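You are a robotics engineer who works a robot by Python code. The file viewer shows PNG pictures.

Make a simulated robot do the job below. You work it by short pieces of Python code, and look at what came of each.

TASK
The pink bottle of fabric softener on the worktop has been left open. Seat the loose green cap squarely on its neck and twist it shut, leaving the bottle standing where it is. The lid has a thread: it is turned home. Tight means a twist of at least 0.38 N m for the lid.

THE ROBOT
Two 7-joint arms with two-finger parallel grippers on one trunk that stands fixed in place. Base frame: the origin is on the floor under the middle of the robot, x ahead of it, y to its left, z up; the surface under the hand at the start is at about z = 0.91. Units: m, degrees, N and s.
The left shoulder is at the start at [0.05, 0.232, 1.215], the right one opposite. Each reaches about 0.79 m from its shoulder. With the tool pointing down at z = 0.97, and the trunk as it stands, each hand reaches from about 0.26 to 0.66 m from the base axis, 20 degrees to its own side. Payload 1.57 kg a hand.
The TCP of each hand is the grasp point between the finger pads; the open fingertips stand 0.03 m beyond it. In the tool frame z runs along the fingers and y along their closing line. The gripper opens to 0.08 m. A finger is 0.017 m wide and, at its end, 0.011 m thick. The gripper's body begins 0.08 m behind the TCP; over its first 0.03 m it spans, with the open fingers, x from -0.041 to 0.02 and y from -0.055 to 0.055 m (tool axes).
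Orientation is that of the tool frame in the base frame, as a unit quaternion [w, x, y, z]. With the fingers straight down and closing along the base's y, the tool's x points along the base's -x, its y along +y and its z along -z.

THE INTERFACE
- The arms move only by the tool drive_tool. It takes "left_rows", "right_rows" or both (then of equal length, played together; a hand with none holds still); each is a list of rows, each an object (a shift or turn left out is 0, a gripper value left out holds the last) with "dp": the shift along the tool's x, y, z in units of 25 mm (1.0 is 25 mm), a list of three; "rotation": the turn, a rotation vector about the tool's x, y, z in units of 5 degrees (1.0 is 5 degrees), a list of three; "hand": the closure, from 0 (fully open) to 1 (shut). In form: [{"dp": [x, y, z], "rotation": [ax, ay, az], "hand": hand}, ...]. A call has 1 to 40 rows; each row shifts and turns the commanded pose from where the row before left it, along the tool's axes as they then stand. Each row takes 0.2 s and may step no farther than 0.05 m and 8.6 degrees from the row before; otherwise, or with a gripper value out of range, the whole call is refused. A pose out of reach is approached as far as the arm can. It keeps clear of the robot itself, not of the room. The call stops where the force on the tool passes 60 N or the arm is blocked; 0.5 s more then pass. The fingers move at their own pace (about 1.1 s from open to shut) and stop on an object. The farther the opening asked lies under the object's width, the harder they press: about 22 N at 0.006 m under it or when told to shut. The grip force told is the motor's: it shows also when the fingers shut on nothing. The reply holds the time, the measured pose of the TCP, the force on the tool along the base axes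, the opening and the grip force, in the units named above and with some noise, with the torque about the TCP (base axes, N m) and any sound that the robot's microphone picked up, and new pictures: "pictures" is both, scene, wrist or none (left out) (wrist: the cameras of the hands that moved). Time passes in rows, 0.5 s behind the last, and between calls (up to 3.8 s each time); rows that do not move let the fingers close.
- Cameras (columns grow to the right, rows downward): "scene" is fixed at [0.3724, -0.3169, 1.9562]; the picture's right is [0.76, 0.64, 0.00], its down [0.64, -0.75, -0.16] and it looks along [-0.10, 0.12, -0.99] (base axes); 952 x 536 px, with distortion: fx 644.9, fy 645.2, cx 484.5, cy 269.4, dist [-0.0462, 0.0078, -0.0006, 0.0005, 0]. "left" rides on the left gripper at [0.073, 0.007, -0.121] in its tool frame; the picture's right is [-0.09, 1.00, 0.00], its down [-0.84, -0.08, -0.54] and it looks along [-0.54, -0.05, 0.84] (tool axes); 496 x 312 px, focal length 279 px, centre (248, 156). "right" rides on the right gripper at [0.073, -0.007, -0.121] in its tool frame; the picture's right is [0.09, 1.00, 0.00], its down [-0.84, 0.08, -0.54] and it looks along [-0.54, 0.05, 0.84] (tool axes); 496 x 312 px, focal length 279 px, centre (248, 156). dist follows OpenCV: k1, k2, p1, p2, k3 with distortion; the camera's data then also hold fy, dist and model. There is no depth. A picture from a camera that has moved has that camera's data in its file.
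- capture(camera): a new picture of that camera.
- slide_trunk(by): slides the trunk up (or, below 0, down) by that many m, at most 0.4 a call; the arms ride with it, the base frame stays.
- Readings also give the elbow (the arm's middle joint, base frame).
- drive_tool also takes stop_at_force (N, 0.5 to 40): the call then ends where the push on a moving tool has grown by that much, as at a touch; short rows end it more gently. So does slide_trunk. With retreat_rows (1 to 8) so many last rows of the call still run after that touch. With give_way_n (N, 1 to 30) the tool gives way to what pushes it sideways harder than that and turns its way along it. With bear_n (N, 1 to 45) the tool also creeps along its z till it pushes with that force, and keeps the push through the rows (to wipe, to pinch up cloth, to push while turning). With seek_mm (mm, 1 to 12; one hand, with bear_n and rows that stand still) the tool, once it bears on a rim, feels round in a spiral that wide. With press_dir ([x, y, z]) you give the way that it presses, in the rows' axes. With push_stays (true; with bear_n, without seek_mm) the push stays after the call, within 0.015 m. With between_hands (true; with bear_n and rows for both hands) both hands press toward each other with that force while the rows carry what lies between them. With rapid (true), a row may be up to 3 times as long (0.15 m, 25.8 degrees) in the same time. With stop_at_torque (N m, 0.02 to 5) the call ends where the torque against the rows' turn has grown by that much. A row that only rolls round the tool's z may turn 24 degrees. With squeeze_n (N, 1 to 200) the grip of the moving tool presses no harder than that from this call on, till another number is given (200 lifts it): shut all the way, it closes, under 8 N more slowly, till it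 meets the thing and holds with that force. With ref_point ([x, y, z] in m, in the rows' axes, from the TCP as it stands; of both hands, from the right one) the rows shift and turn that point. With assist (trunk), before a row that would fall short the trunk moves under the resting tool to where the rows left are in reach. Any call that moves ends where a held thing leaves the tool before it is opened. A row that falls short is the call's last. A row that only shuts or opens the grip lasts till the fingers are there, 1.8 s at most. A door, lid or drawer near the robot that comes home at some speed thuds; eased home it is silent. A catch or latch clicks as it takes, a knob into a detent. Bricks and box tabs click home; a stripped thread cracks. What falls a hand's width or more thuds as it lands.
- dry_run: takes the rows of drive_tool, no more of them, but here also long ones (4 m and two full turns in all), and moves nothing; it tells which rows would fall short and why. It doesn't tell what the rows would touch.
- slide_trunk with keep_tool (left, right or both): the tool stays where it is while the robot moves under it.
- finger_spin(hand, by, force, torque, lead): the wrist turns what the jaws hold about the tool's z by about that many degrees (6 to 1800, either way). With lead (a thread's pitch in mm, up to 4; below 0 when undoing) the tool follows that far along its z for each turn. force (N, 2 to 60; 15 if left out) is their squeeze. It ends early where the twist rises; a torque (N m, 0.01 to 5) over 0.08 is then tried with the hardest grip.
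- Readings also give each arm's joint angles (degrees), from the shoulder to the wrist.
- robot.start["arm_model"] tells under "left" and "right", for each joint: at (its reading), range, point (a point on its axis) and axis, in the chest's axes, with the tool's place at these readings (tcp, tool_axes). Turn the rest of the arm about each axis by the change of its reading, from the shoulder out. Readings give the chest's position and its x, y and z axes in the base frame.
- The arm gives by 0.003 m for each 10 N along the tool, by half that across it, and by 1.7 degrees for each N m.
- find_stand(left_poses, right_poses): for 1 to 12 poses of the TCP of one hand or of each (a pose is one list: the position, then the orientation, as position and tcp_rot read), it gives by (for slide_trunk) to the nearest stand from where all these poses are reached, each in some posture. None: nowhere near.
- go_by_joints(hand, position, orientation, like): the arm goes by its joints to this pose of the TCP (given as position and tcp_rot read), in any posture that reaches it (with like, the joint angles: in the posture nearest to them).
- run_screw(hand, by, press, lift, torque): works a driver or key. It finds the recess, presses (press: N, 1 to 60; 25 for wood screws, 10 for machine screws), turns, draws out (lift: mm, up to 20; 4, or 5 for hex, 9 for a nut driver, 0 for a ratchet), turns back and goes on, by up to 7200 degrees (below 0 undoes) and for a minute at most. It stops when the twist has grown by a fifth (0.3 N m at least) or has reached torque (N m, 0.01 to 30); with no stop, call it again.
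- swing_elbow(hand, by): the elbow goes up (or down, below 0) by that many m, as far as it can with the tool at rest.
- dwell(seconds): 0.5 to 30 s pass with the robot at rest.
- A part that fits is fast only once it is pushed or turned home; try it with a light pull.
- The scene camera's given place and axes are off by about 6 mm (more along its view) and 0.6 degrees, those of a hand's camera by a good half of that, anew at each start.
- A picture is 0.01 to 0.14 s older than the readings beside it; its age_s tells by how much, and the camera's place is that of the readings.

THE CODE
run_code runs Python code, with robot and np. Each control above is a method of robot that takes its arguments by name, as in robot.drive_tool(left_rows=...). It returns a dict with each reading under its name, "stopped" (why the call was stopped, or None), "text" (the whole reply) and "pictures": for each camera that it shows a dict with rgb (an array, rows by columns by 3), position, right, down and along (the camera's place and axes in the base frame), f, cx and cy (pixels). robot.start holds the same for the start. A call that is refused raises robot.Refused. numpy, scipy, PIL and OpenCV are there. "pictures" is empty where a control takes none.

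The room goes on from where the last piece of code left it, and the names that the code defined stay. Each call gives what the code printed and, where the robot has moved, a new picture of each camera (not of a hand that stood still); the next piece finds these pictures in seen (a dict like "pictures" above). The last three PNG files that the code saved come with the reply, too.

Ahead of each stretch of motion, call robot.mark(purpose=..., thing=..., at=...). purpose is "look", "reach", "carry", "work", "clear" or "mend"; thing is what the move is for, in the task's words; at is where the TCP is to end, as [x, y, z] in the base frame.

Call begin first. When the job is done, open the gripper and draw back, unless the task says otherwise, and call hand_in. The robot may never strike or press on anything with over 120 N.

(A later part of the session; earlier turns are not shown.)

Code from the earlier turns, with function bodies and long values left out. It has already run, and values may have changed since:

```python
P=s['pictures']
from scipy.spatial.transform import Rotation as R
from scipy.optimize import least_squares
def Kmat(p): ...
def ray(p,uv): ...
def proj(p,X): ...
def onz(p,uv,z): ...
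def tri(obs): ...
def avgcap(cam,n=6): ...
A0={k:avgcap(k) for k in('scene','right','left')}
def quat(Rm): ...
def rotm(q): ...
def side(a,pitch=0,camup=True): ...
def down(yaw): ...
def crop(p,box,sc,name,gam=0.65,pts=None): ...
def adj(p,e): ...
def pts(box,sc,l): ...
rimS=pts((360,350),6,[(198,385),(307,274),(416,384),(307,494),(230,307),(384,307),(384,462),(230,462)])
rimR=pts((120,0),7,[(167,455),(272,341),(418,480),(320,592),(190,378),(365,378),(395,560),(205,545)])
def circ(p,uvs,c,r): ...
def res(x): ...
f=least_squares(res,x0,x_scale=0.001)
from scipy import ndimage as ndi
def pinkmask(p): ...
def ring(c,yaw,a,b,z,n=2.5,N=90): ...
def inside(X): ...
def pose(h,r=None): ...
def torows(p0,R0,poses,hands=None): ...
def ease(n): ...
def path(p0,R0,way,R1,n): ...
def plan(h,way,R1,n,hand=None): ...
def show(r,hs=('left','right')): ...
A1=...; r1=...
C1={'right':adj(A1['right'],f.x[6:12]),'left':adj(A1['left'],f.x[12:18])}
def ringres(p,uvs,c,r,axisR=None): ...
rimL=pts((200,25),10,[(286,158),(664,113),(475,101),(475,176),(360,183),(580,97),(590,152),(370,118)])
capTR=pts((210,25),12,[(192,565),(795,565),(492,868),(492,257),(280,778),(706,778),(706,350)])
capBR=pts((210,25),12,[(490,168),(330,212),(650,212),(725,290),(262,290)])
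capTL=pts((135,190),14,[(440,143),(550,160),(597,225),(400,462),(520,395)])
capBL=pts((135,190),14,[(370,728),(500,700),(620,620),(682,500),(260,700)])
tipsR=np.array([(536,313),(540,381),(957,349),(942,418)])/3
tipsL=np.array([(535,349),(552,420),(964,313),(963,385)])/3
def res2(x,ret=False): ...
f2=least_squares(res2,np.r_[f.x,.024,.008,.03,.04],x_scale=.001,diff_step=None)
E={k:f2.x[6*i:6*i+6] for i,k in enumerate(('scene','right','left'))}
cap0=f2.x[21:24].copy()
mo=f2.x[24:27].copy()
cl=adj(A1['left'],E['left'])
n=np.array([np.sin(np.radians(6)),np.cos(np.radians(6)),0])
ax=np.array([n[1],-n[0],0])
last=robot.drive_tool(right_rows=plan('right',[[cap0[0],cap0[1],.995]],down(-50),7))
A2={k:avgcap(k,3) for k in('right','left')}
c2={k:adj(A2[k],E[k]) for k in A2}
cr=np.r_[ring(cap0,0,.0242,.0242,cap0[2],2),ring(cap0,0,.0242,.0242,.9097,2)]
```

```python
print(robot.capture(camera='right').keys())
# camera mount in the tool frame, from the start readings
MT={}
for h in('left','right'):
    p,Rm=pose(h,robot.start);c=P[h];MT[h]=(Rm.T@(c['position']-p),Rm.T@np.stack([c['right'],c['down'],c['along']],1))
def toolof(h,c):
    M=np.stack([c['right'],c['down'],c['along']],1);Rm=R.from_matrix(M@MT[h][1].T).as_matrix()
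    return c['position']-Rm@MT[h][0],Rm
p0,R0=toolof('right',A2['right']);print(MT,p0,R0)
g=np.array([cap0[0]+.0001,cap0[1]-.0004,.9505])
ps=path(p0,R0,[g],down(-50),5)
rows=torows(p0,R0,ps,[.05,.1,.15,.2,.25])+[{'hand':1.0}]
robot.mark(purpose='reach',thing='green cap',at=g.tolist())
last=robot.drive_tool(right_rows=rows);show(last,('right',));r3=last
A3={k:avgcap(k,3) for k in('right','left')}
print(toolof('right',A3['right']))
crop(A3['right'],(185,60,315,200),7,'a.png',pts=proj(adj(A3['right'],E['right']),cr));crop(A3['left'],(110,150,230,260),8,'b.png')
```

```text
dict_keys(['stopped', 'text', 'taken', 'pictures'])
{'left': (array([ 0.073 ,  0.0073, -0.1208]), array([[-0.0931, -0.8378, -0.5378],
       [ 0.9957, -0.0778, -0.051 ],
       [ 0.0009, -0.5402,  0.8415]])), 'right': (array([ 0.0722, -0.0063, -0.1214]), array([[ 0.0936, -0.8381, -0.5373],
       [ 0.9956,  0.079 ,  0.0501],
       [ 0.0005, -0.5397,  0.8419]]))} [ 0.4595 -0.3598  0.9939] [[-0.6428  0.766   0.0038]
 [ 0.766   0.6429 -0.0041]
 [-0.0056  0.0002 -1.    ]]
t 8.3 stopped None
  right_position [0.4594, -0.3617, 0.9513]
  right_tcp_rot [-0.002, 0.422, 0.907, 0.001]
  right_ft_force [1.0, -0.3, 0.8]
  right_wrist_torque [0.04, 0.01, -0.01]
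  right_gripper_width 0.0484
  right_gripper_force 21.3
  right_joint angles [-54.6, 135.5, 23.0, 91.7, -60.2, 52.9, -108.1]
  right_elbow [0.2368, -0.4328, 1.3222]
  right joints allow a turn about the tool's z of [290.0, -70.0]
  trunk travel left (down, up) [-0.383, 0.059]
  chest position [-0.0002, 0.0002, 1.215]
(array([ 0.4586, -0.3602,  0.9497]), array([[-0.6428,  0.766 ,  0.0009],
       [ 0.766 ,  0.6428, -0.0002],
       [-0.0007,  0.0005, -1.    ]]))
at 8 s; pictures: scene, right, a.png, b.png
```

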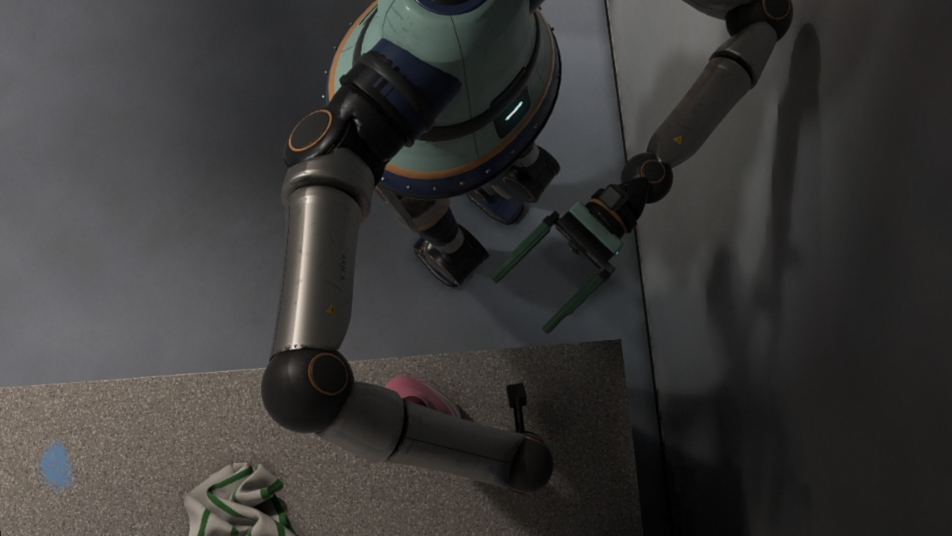

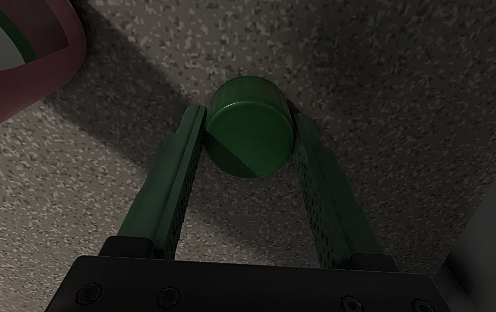

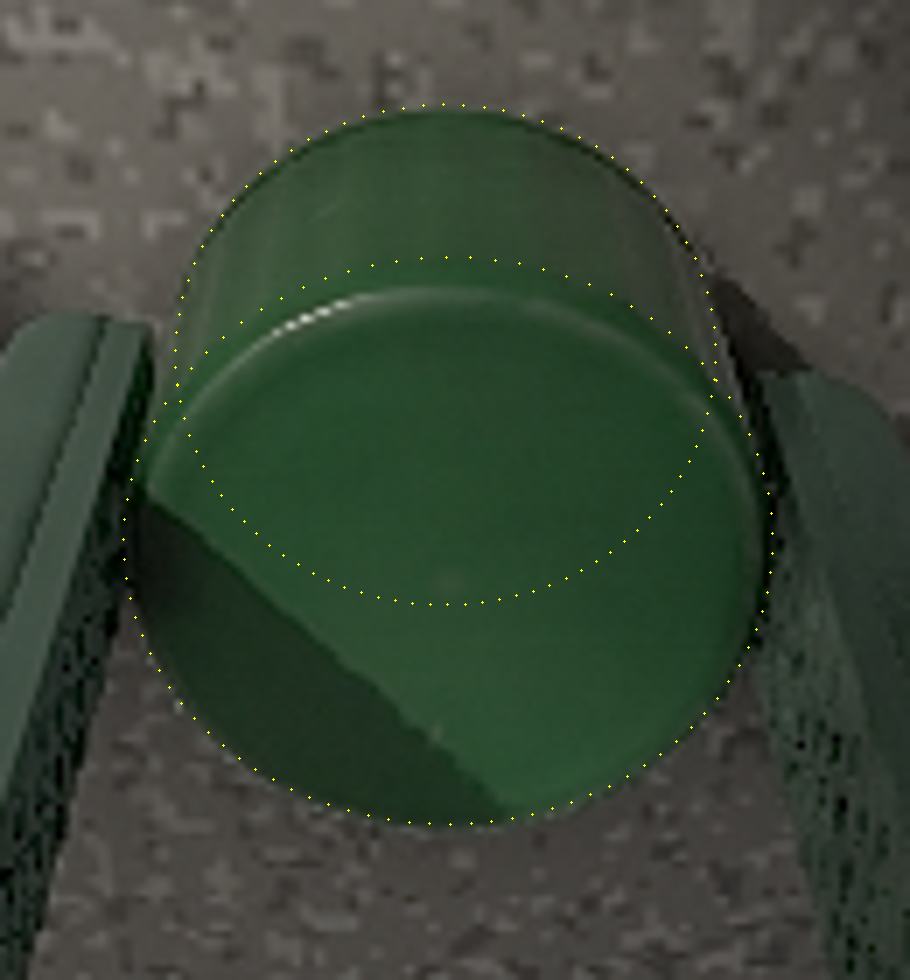

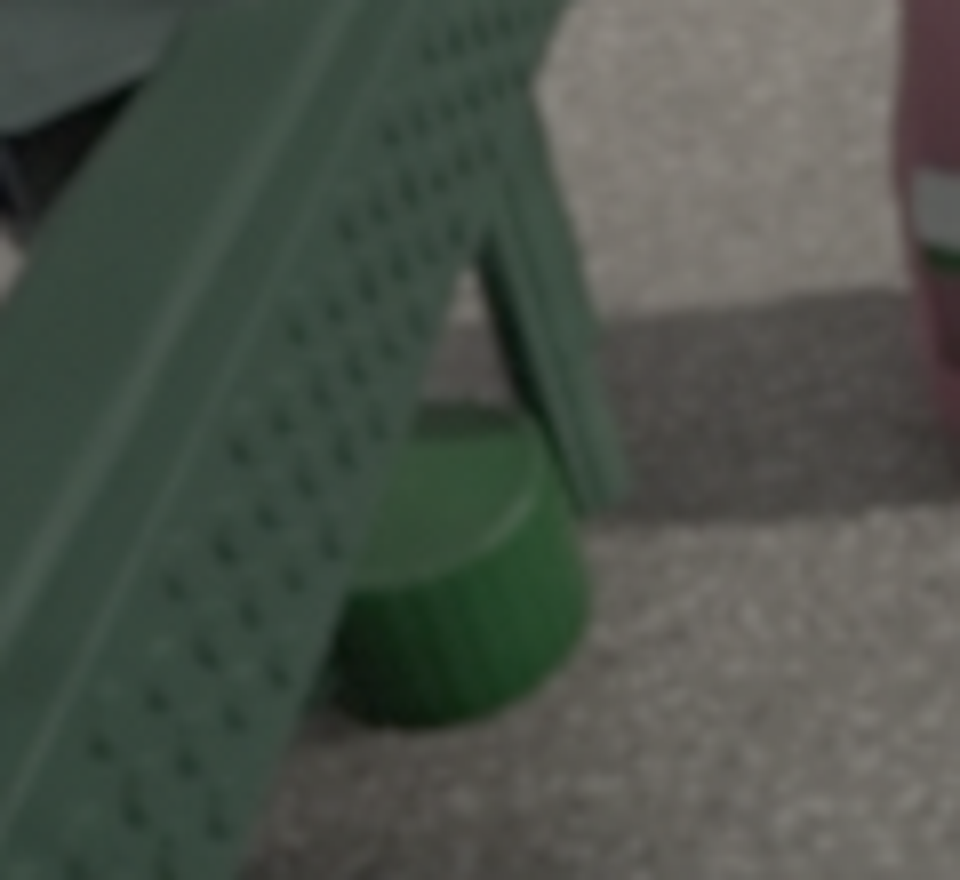

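```python
MT['right']=(np.array([.0728,-.0068,-.121]),MT['right'][1]);MT['left']=(np.array([.0728,.0068,-.121]),MT['left'][1])
p0,R0=toolof('right',A3['right']);pl,Rl=toolof('left',A3['left'])
capT=R0.T@(cap0-p0);capB=R0.T@(np.array([cap0[0],cap0[1],.9097])-p0);print(capT,capB)
hov=np.array([mo[0],mo[1],1.222]);n=18
ps=path(p0,R0,[[.457,-.361,1.10],[.44,-.367,1.19],[.39,-.383,1.228],hov],R0,n)
ye=np.r_[np.zeros(6),ease(12)];ps=[(p,down(-50+35*t)) for (p,_),t in zip(ps,ye)]
RL=side(95,0);gl=np.array([mo[0]-.001,mo[1],1.118])-.015*RL[:,2]
pls=[(pl,Rl)]*7+path(pl,Rl,[gl-.06*RL[:,2]],RL,11)
RR=torows(p0,R0,ps);LR=torows(pl,Rl,pls)
d=robot.dry_run(left_rows=LR+torows(*pls[-1],[(gl,RL)])+[{}],right_rows=RR+[{'dp':[0,0,2]},{'rotation':[0,0,58]}]);print(d['text'])
d=robot.dry_run(left_rows=LR,right_rows=RR);print(d['text'])
if d['text'].startswith('every'):
    robot.mark(purpose='carry',thing='green cap',at=hov.tolist())
    last=robot.drive_tool(left_rows=LR,right_rows=RR);show(last);r4=last
    A4={k:avgcap(k,5) for k in('right','left')};c4={k:adj(A4[k],E[k]) for k in A4}
    mr=ring(mo,0,.0224,.0224,mo[2],2)
    crop(A4['right'],(175,30,325,190),6,'a.png',pts=proj(c4['right'],mr));crop(A4['left'],(140,0,360,150),6,'b.png',pts=proj(c4['left'],mr))
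```

```text
[ 0.0003 -0.0007  0.0055] [ 0.0003 -0.0007  0.0404]
every row is in reach
every row is in reach
t 12.4 stopped None
  left_position [0.3238, -0.3326, 1.1197]
  left_tcp_rot [-0.521, -0.476, 0.522, -0.479]
  left_ft_force [-0.4, -0.1, 1.0]
  left_wrist_torque [0.01, -0.01, 0.02]
  left_gripper_width 0.08
  left_gripper_force 0.1
  left_joint angles [71.9, -10.0, -90.1, 80.0, -15.9, 5.0, -92.4]
  left_elbow [0.3211, 0.1644, 1.1268]
  right_position [0.3166, -0.4097, 1.2239]
  right_tcp_rot [0.001, 0.129, 0.992, 0.002]
  right_ft_force [-0.2, -0.6, 0.0]
  right_wrist_torque [0.0, -0.01, -0.02]
  right_gripper_width 0.0484
  right_gripper_force 21.3
  right_joint angles [4.5, 114.9, 20.1, 104.0, -58.5, 105.6, -143.1]
  right_elbow [0.0596, -0.4947, 1.346]
  left joints allow a turn about the tool's z of [130.0, -340.0]
  right joints allow a turn about the tool's z of [330.0, -30.0]
  trunk travel left (down, up) [-0.383, 0.059]
  chest position [-0.0001, 0.0002, 1.2147]
at 12 s; pictures: scene, right, left, a.png, b.png
```

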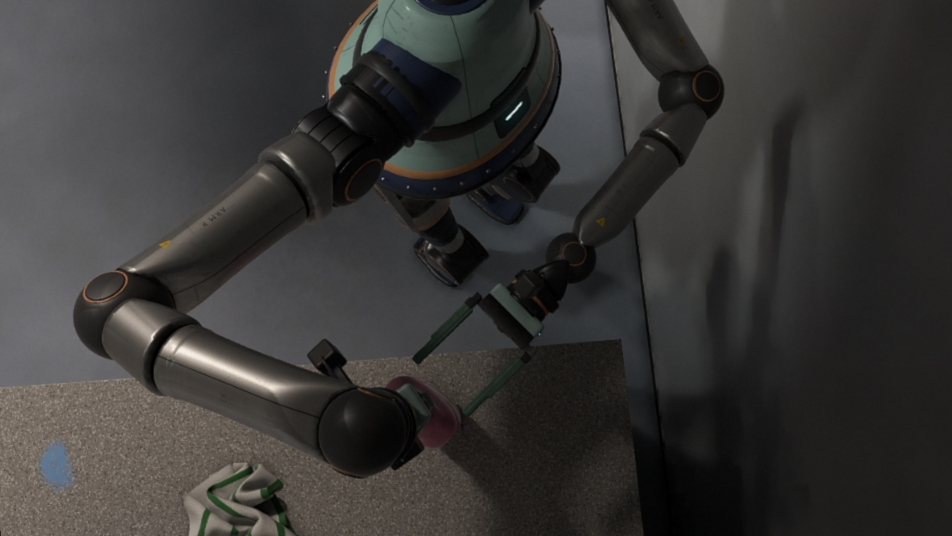

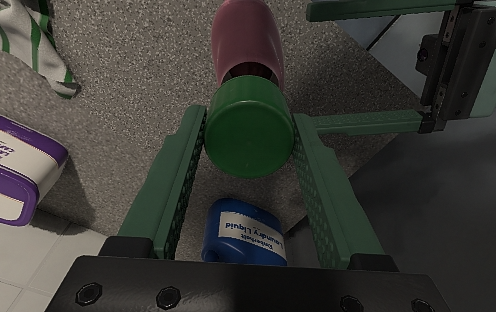

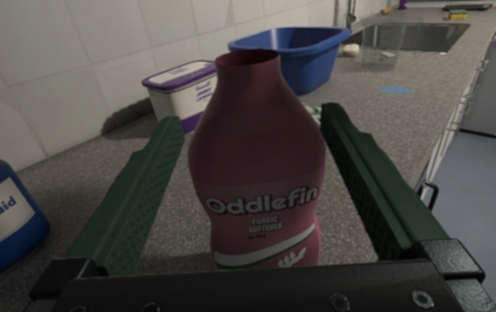

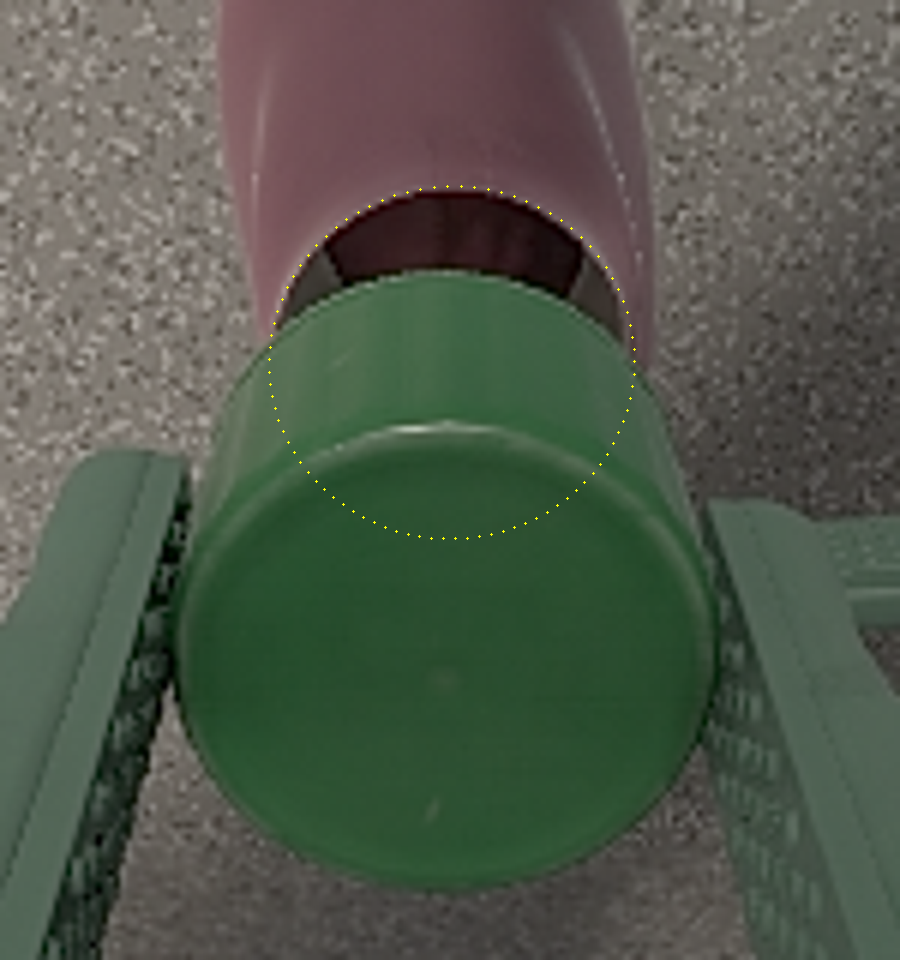

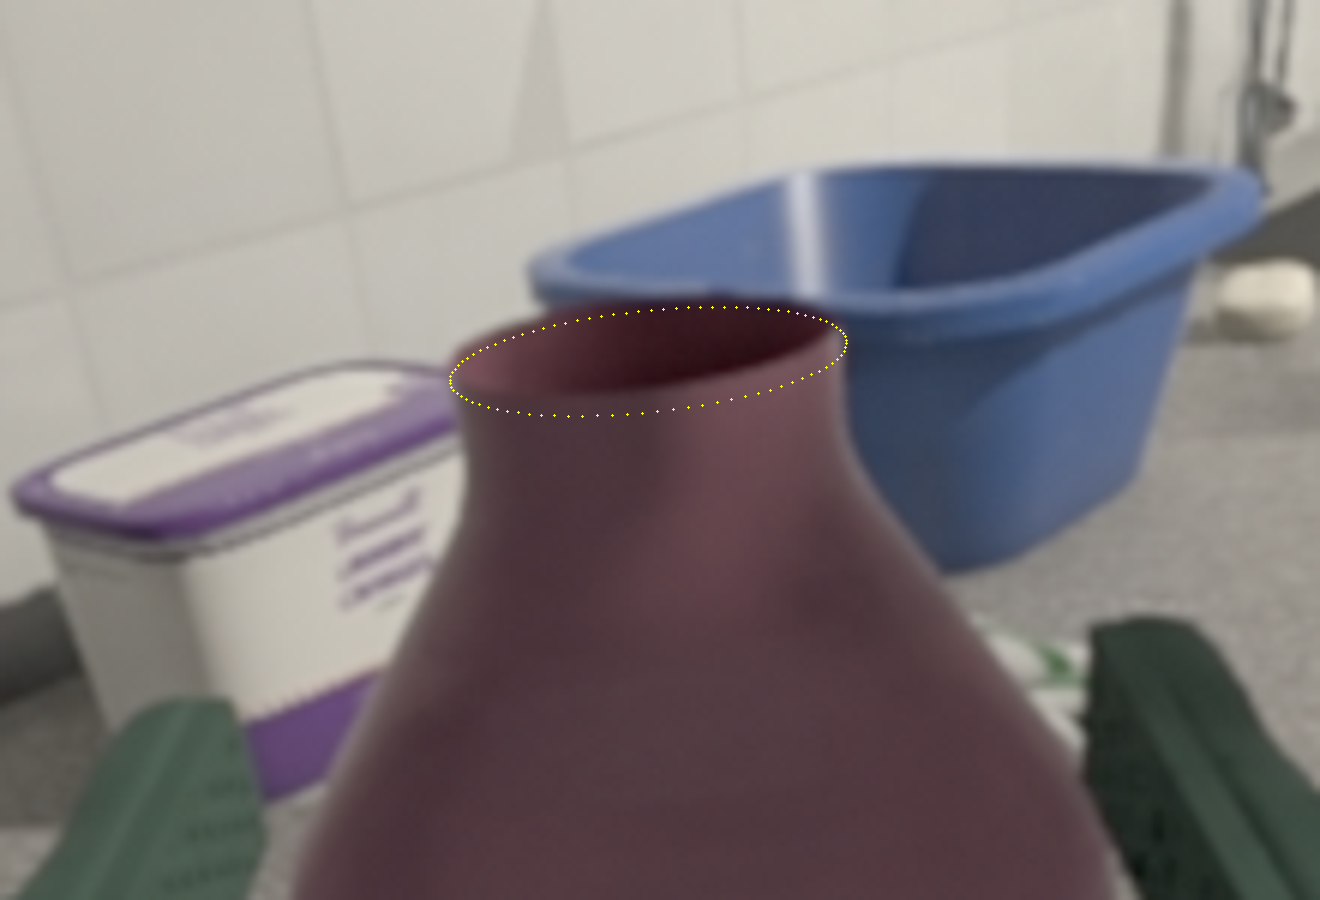

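```python
n_=np.array([np.sin(np.radians(6)),np.cos(np.radians(6)),0])
for u in pts((140,0),6,[(450,368),(464,450),(462,520),(440,570),(410,630),(375,700),(345,765),(310,840),(843,325),(845,420),(865,475),(905,530),(950,585),(1000,655),(1050,730),(1085,790)]):
    o,v=ray(c4['left'],u);X=o+v*((mo-o)@n_)/(v@n_);print(round((X-mo)@ax,4),round(X[2],4))
for h in c4:print(h,toolof(h,A4[h]))
cs0=adj(A0['scene'],E['scene'])
b=np.r_[ring(mo,-6,.056,.034,1.07),ring(mo,-6,.056,.034,.93)]
crop(A0['scene'],(360,360,480,460),8,'a.png',pts=proj(cs0,b));crop(A4['right'],(175,0,325,120),7,'b.png',pts=proj(c4['right'],b));crop(A1['left'],(190,25,320,220),5,'c.png',pts=proj(cl,b))
```

```text
0.0224 1.1464
0.0223 1.137
0.0238 1.1287
0.0275 1.1227
0.0325 1.1153
0.0386 1.1063
0.0442 1.0975
0.051 1.0868
-0.0221 1.1471
-0.022 1.1365
-0.0241 1.1299
-0.0287 1.1228
-0.034 1.1155
-0.0402 1.1058
-0.0467 1.0949
-0.0515 1.0858
right (array([ 0.3166, -0.4091,  1.2223]), array([[-0.9658,  0.2593,  0.005 ],
       [ 0.2593,  0.9658,  0.0031],
       [-0.004 ,  0.0042, -1.    ]]))
left (array([ 0.3225, -0.3341,  1.1208]), array([[-0.0022, -0.9961, -0.088 ],
       [-0.0005,  0.088 , -0.9961],
       [ 1.    , -0.0022, -0.0007]]))
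at 12 s; pictures: a.png, b.png, c.png
```

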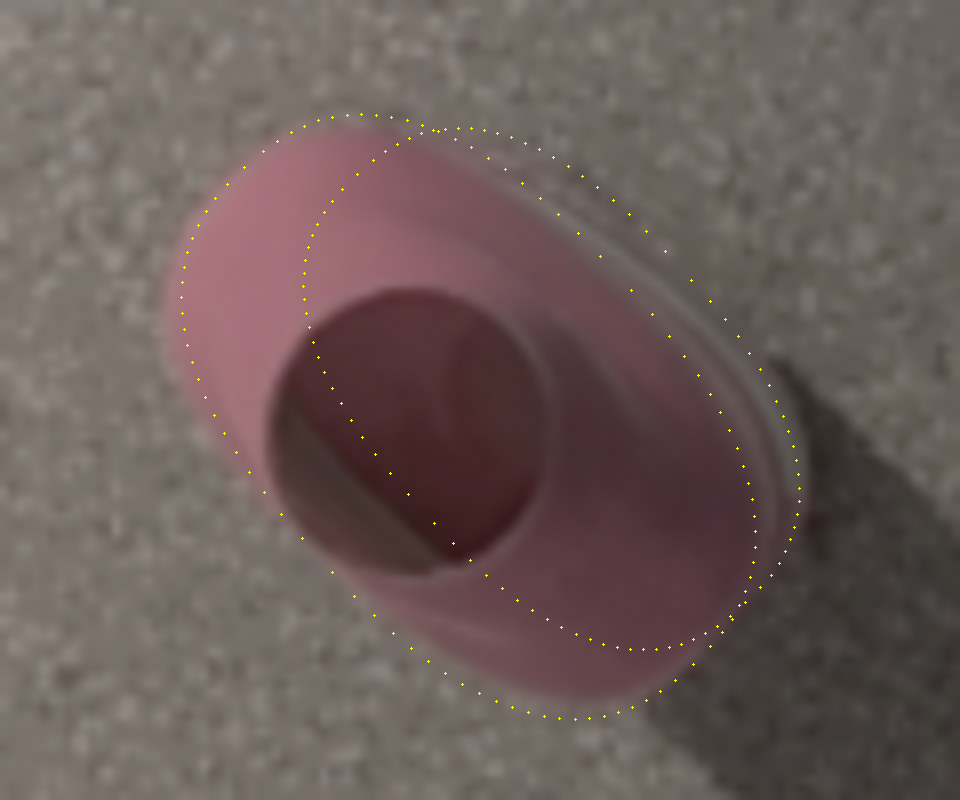

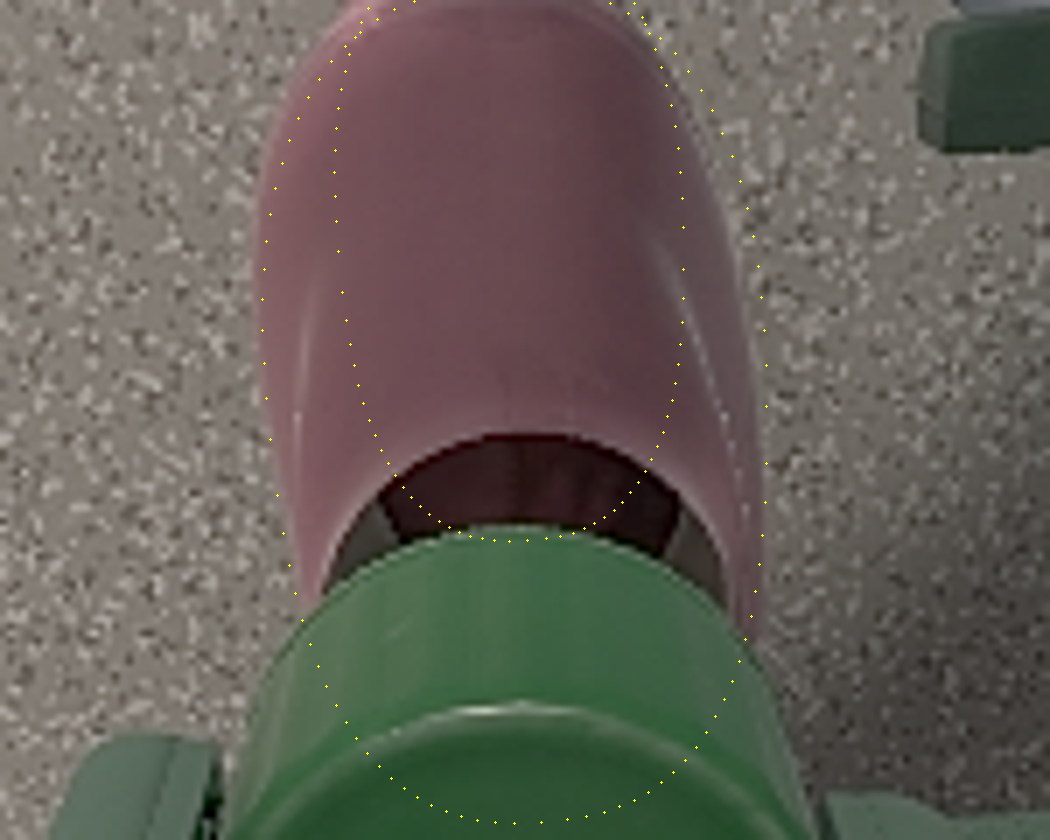

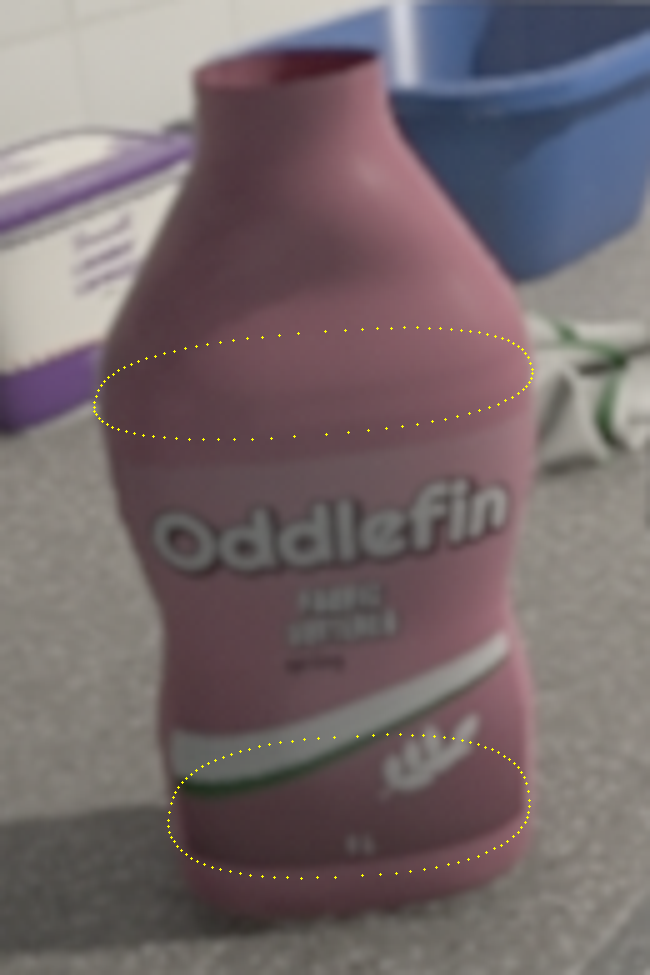

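```python
pl,Rl=toolof('left',A4['left'])
RL=side(92.5,0);gl=np.array([mo[0]-.0003,mo[1],1.121])-.015*RL[:,2]
pls=path(pl,Rl,[gl],RL,8);LR=torows(pl,Rl,pls)
print(robot.dry_run(left_rows=LR)['text'])
robot.mark(purpose='reach',thing='pink bottle of fabric softener',at=gl.tolist())
last=robot.drive_tool(left_rows=LR,stop_at_force=2.0);show(last)
A5={k:avgcap(k,5) for k in('right','left')};c5={k:adj(A5[k],E[k]) for k in A5}
for h in c5:print(h,toolof(h,A5[h]))
crop(A5['right'],(175,0,345,160),6,'a.png',pts=proj(c5['right'],mr));crop(A5['left'],(120,20,380,200),5,'b.png',pts=proj(c5['left'],mr))
```

```text
every row is in reach
t 15.3 stopped None
  left_position [0.3171, -0.393, 1.1199]
  left_tcp_rot [-0.512, -0.486, 0.512, -0.489]
  left_ft_force [0.5, -0.6, -1.3]
  left_wrist_torque [-0.01, 0.01, 0.06]
  left_gripper_width 0.08
  left_gripper_force 0.0
  left_joint angles [70.3, -22.3, -89.5, 66.1, -17.4, 4.4, -92.7]
  left_elbow [0.3005, 0.1017, 1.1257]
  right_position [0.3163, -0.4097, 1.2234]
  right_tcp_rot [0.001, 0.13, 0.991, 0.002]
  right_ft_force [1.2, -0.5, 0.6]
  right_wrist_torque [-0.01, 0.0, -0.02]
  right_gripper_width 0.0484
  right_gripper_force 22.1
  right_joint angles [4.6, 114.8, 20.1, 104.2, -58.6, 105.6, -142.9]
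  right_elbow [0.0605, -0.4949, 1.3475]
  left joints allow a turn about the tool's z of [120.0, -340.0]
  trunk travel left (down, up) [-0.383, 0.059]
  chest position [-0.0003, 0.0001, 1.2147]
right (array([ 0.3168, -0.4098,  1.2223]), array([[-0.9656,  0.2601,  0.0054],
       [ 0.2601,  0.9656,  0.0043],
       [-0.0041,  0.0055, -1.    ]]))
left (array([ 0.3151, -0.3914,  1.1194]), array([[-0.0039, -0.9988, -0.0488],
       [-0.0006,  0.0488, -0.9988],
       [ 1.    , -0.0039, -0.0008]]))
at 15 s; pictures: scene, left, a.png, b.png
```

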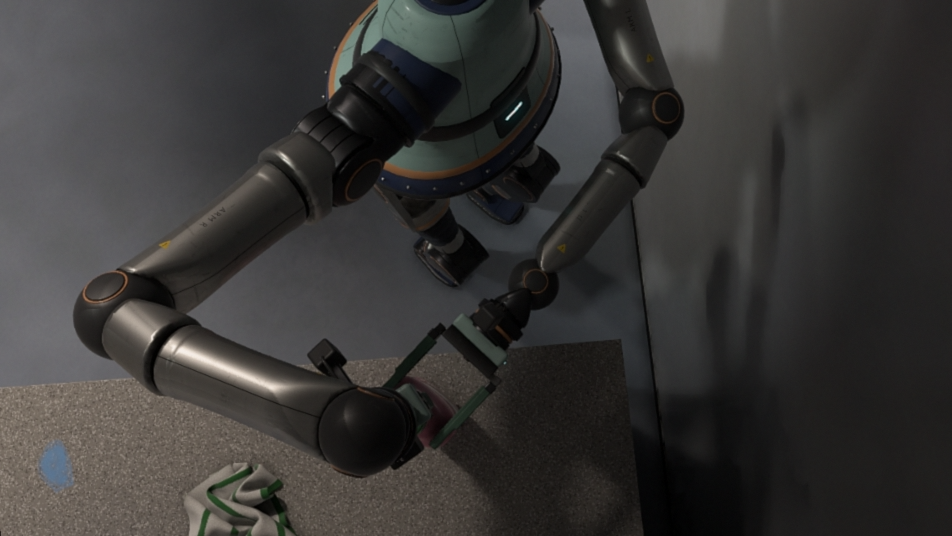

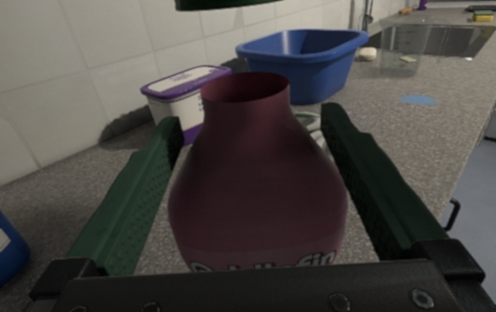

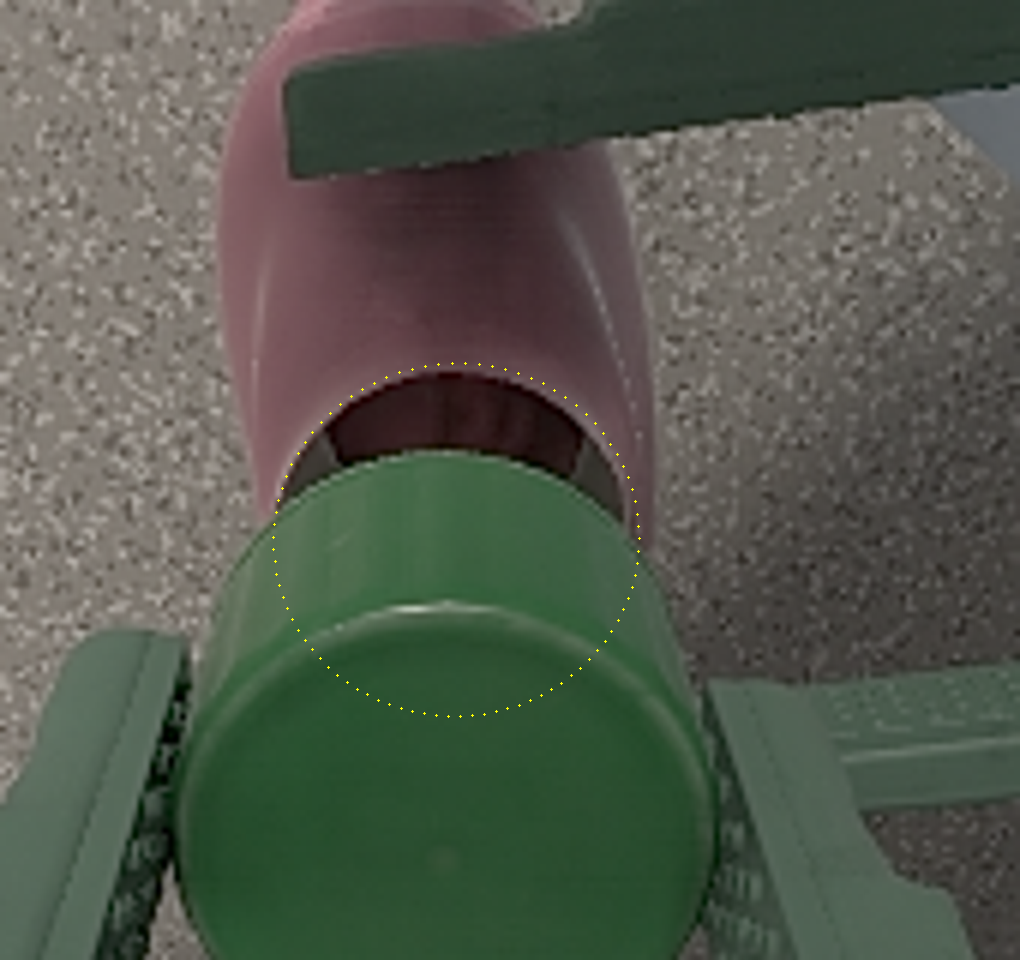

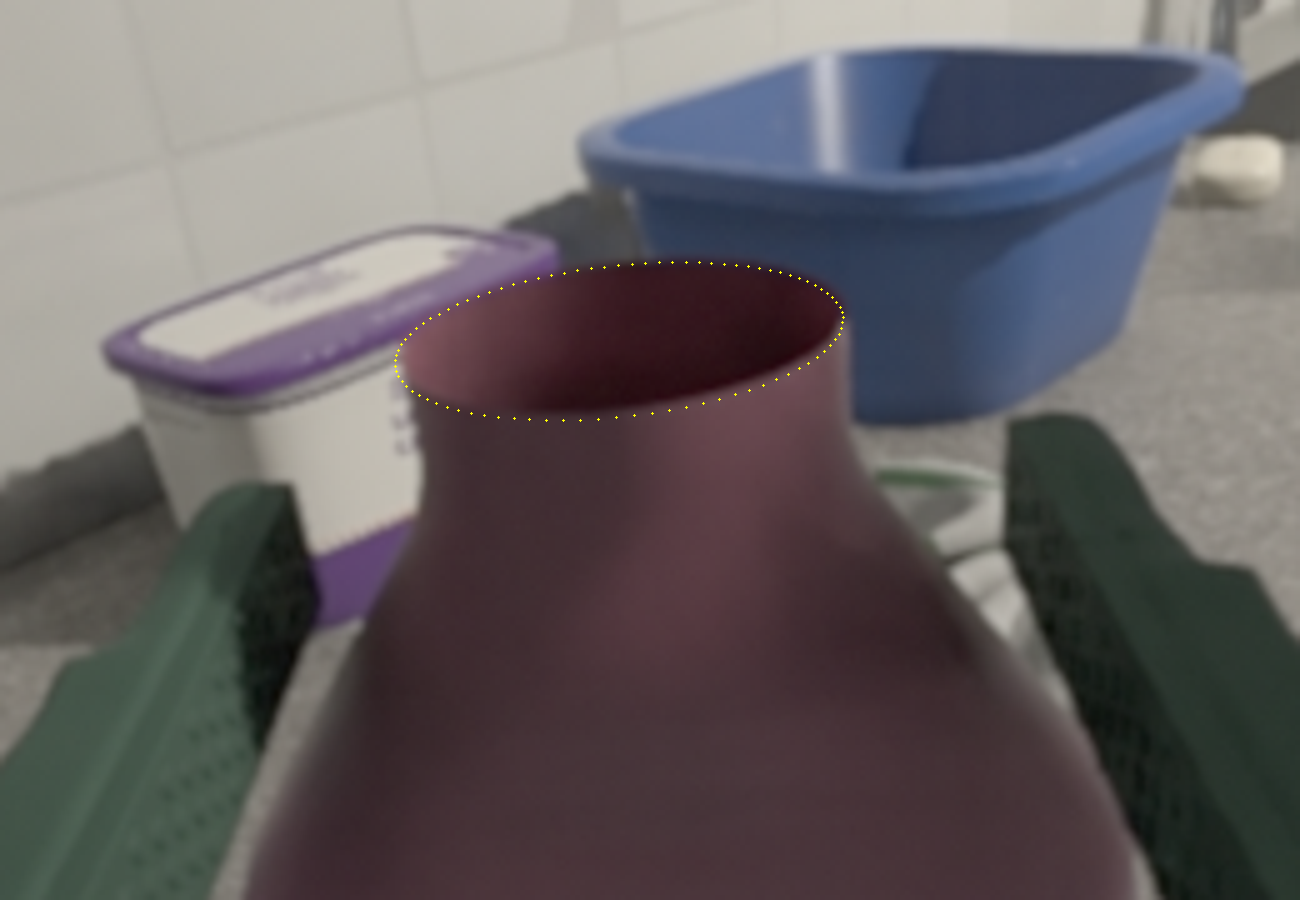

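```python
robot.mark(purpose='reach',thing='pink bottle of fabric softener',at=gl.tolist())
last=robot.drive_tool(left_rows=[{'dp':[0,-.0012/.025,0],'hand':.07},{'hand':.13},{'hand':.19},{'hand':.26},{},{}]);show(last,('left',))
A6={k:avgcap(k,8) for k in('right','left')};c6={k:adj(A6[k],E[k]) for k in A6}
for h in c6:print(h,toolof(h,A6[h]))
crop(A6['right'],(175,0,345,160),6,'a.png',pts=proj(c6['right'],mr));crop(A6['left'],(120,20,380,200),5,'b.png',pts=proj(c6['left'],mr))
```

```text
t 17.0 stopped None
  left_position [0.3178, -0.3916, 1.1229]
  left_tcp_rot [0.513, 0.488, -0.506, 0.493]
  left_ft_force [2.0, 0.2, 7.4]
  left_mean force [0.29, -0.33, 5.25]
  left_wrist_torque [-0.17, 0.01, -0.02]
  left_gripper_width 0.0659
  left_gripper_force 18.8
  left_joint angles [69.9, -22.2, -88.9, 66.4, -17.6, 3.9, -92.8]
  left_elbow [0.2981, 0.1011, 1.1235]
  left joints allow a turn about the tool's z of [120.0, -340.0]
  trunk travel left (down, up) [-0.383, 0.059]
  chest position [-0.0004, 0.0006, 1.2148]
right (array([ 0.3167, -0.4094,  1.2225]), array([[-0.9656,  0.26  ,  0.0056],
       [ 0.2601,  0.9656,  0.0039],
       [-0.0044,  0.0053, -1.    ]]))
left (array([ 0.3155, -0.3925,  1.1242]), array([[ 0.0031, -0.9992, -0.0409],
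       [ 0.0111,  0.0409, -0.9991],
       [ 0.9999,  0.0027,  0.0112]]))
at 17 s; pictures: scene, left, a.png, b.png
```

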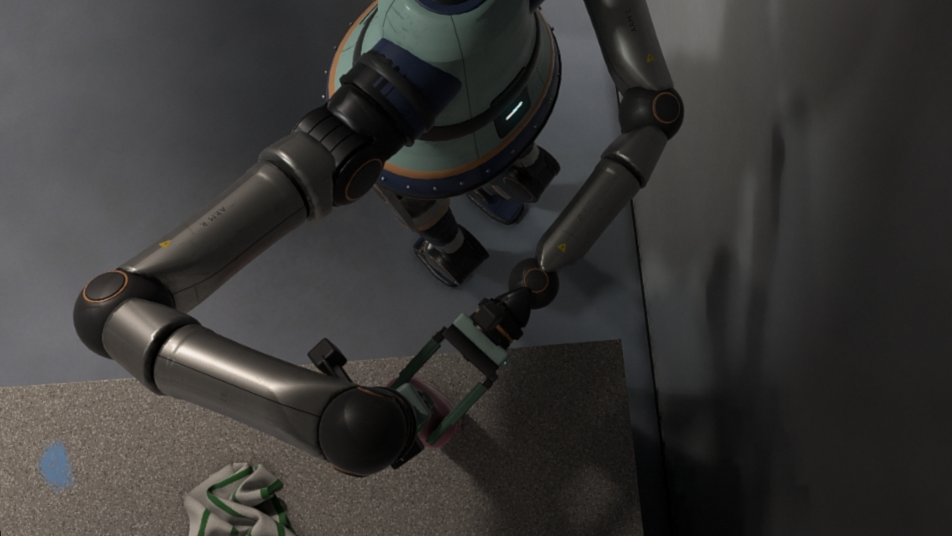

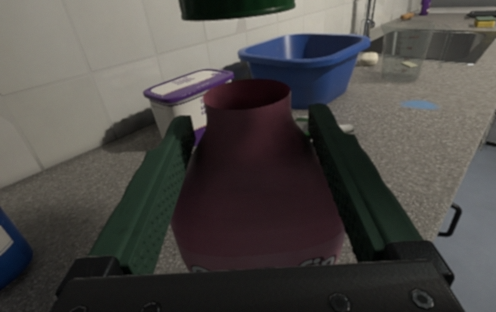

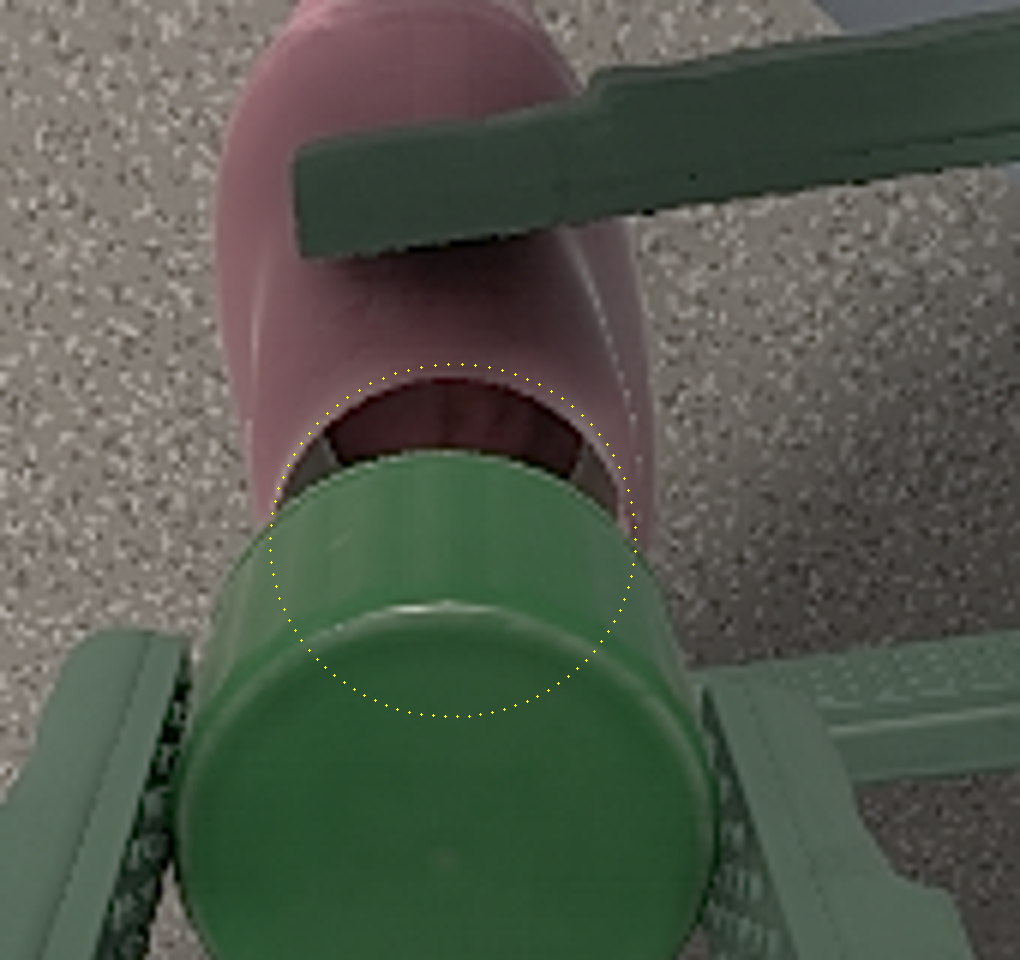

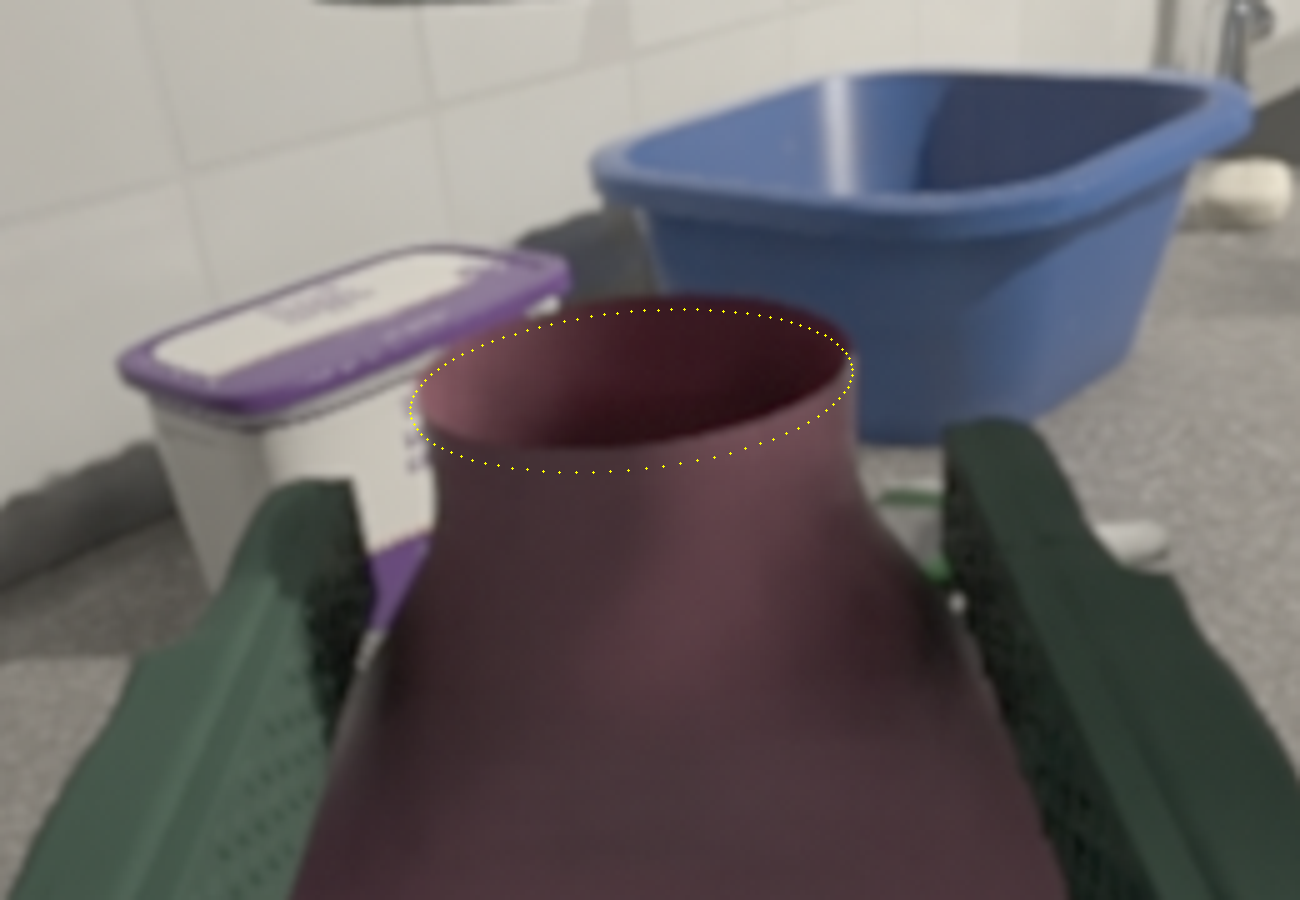

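```python
def edgefit(p,c,r,angs,chan,sign,span=.003):
    img=chan(p['rgb']);out=[]
    for a in angs:
        rr=np.linspace(r-span,r+span,61);X=np.stack([c[0]+rr*np.cos(a),c[1]+rr*np.sin(a),0*rr+c[2]],1)
        U=proj(p,X)-.5;v=ndi.gaussian_filter1d(ndi.map_coordinates(img,U[:,::-1].T,order=1),2,order=1)*sign
        out.append(X[np.argmax(v),:2])
    return np.array(out)
def cfit(Q,r=None):
    if r is None: q=least_squares(lambda x:np.linalg.norm(Q-x[:2],axis=1)-x[2],[mo[0],mo[1],.022],loss='soft_l1',f_scale=.0003,x_scale=.001,gtol=1e-14)
    else: q=least_squares(lambda x:np.linalg.norm(Q-x[:2],axis=1)-r,mo[:2],loss='soft_l1',f_scale=.0003,x_scale=.001,gtol=1e-14)
    return q.x,q.fun.std()
pr,Rr=toolof('right',A6['right'])
Q=edgefit(c6['right'],[mo[0],mo[1],1.1465],.0215,np.radians(165+np.arange(-70,71,5)),lambda a:a[...,0],1)
print('mouth',cfit(Q),cfit(Q,.0215))
cb=pr+Rr@capB
Q2=edgefit(c6['right'],cb,.0242,np.radians(165+np.arange(-65,66,5)),lambda a:a[...,1]-a[...,0],-1)
print('cap',cb,cfit(Q2),cfit(Q2,.0242),pr+Rr[:,2]*.0405)
```

```text
mouth (array([ 0.3166, -0.4086,  0.0217]), np.float64(0.00014179215103019425)) (array([ 0.3164, -0.4085]), np.float64(0.00014244247025453833))
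cap [ 0.3165 -0.4098  1.1821] (array([ 0.3173, -0.41  ,  0.0248]), np.float64(9.323770807521028e-05)) (array([ 0.3166, -0.4098]), np.float64(0.0001670417727338109)) [ 0.317  -0.4092  1.182 ]
at 17 s; pictures: none, as the robot has not moved
```

```python
mo2=np.array([.3166,-.4086,1.1465]);RD=down(-15)
t=mo2-RD@capB;print(t)
ps=path(pr,Rr,[t+[0,0,.004]],RD,6)
ps=[(p,Rm) for p,Rm in ps]+[(t+[0,0,.004-.002*i],RD) for i in range(1,14)]
robot.mark(purpose='carry',thing='green cap',at=(t-[0,0,.015]).tolist())
last=robot.drive_tool(right_rows=torows(pr,Rr,ps),stop_at_force=4);show(last)
A7={k:avgcap(k,5) for k in('right','left')};c7={k:adj(A7[k],E[k]) for k in A7}
for h in c7:print(h,toolof(h,A7[h]))
crop(A7['right'],(165,20,345,190),5,'a.png');crop(A7['left'],(120,0,380,180),5,'b.png',pts=proj(c7['left'],ring(mo2,0,.0224,.0224,mo2[2],2)))
```

```text
[ 0.317  -0.408   1.1869]
t 18.4 stopped stopped in row 4 (right hand): the force on the tool changed by as much as was asked; the commanded pose now lies on the row's line, as far along as the tool got
  left_position [0.317, -0.3913, 1.1247]
  left_tcp_rot [0.515, 0.487, -0.504, 0.494]
  left_ft_force [-1.7, 0.9, 6.0]
  left_wrist_torque [-0.06, -0.04, 0.01]
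  left_gripper_width 0.0633
  left_gripper_force 12.4
  left_joint angles [69.9, -22.2, -88.6, 66.6, -17.6, 3.9, -92.8]
  left_elbow [0.2981, 0.1011, 1.1235]
  right_position [0.3163, -0.4107, 1.2152]
  right_tcp_rot [0.001, 0.13, 0.991, 0.002]
  right_ft_force [-0.4, -0.7, 0.2]
  right_wrist_torque [-0.02, 0.0, 0.01]
  right_gripper_width 0.0484
  right_gripper_force 21.7
  right_joint angles [5.0, 113.4, 19.2, 105.5, -59.8, 105.0, -142.4]
  right_elbow [0.056, -0.5003, 1.3388]
  right joints allow a turn about the tool's z of [330.0, -30.0]
  trunk travel left (down, up) [-0.384, 0.059]
  chest position [-0.0005, 0.0005, 1.2147]
  stopped in row 4 (right hand) the force on the tool changed by as much as was asked; the commanded pose now lies on the row's line, as far along as the tool got
right (array([ 0.3156, -0.4099,  1.2123]), array([[-0.9655,  0.2603,  0.0048],
       [ 0.2603,  0.9655,  0.0028],
       [-0.0039,  0.0039, -1.    ]]))
left (array([ 0.3165, -0.3921,  1.1254]), array([[ 0.0066, -0.9992, -0.039 ],
       [ 0.0152,  0.0391, -0.9991],
       [ 0.9999,  0.006 ,  0.0155]]))
at 18 s; pictures: scene, right, left, a.png, b.png
```

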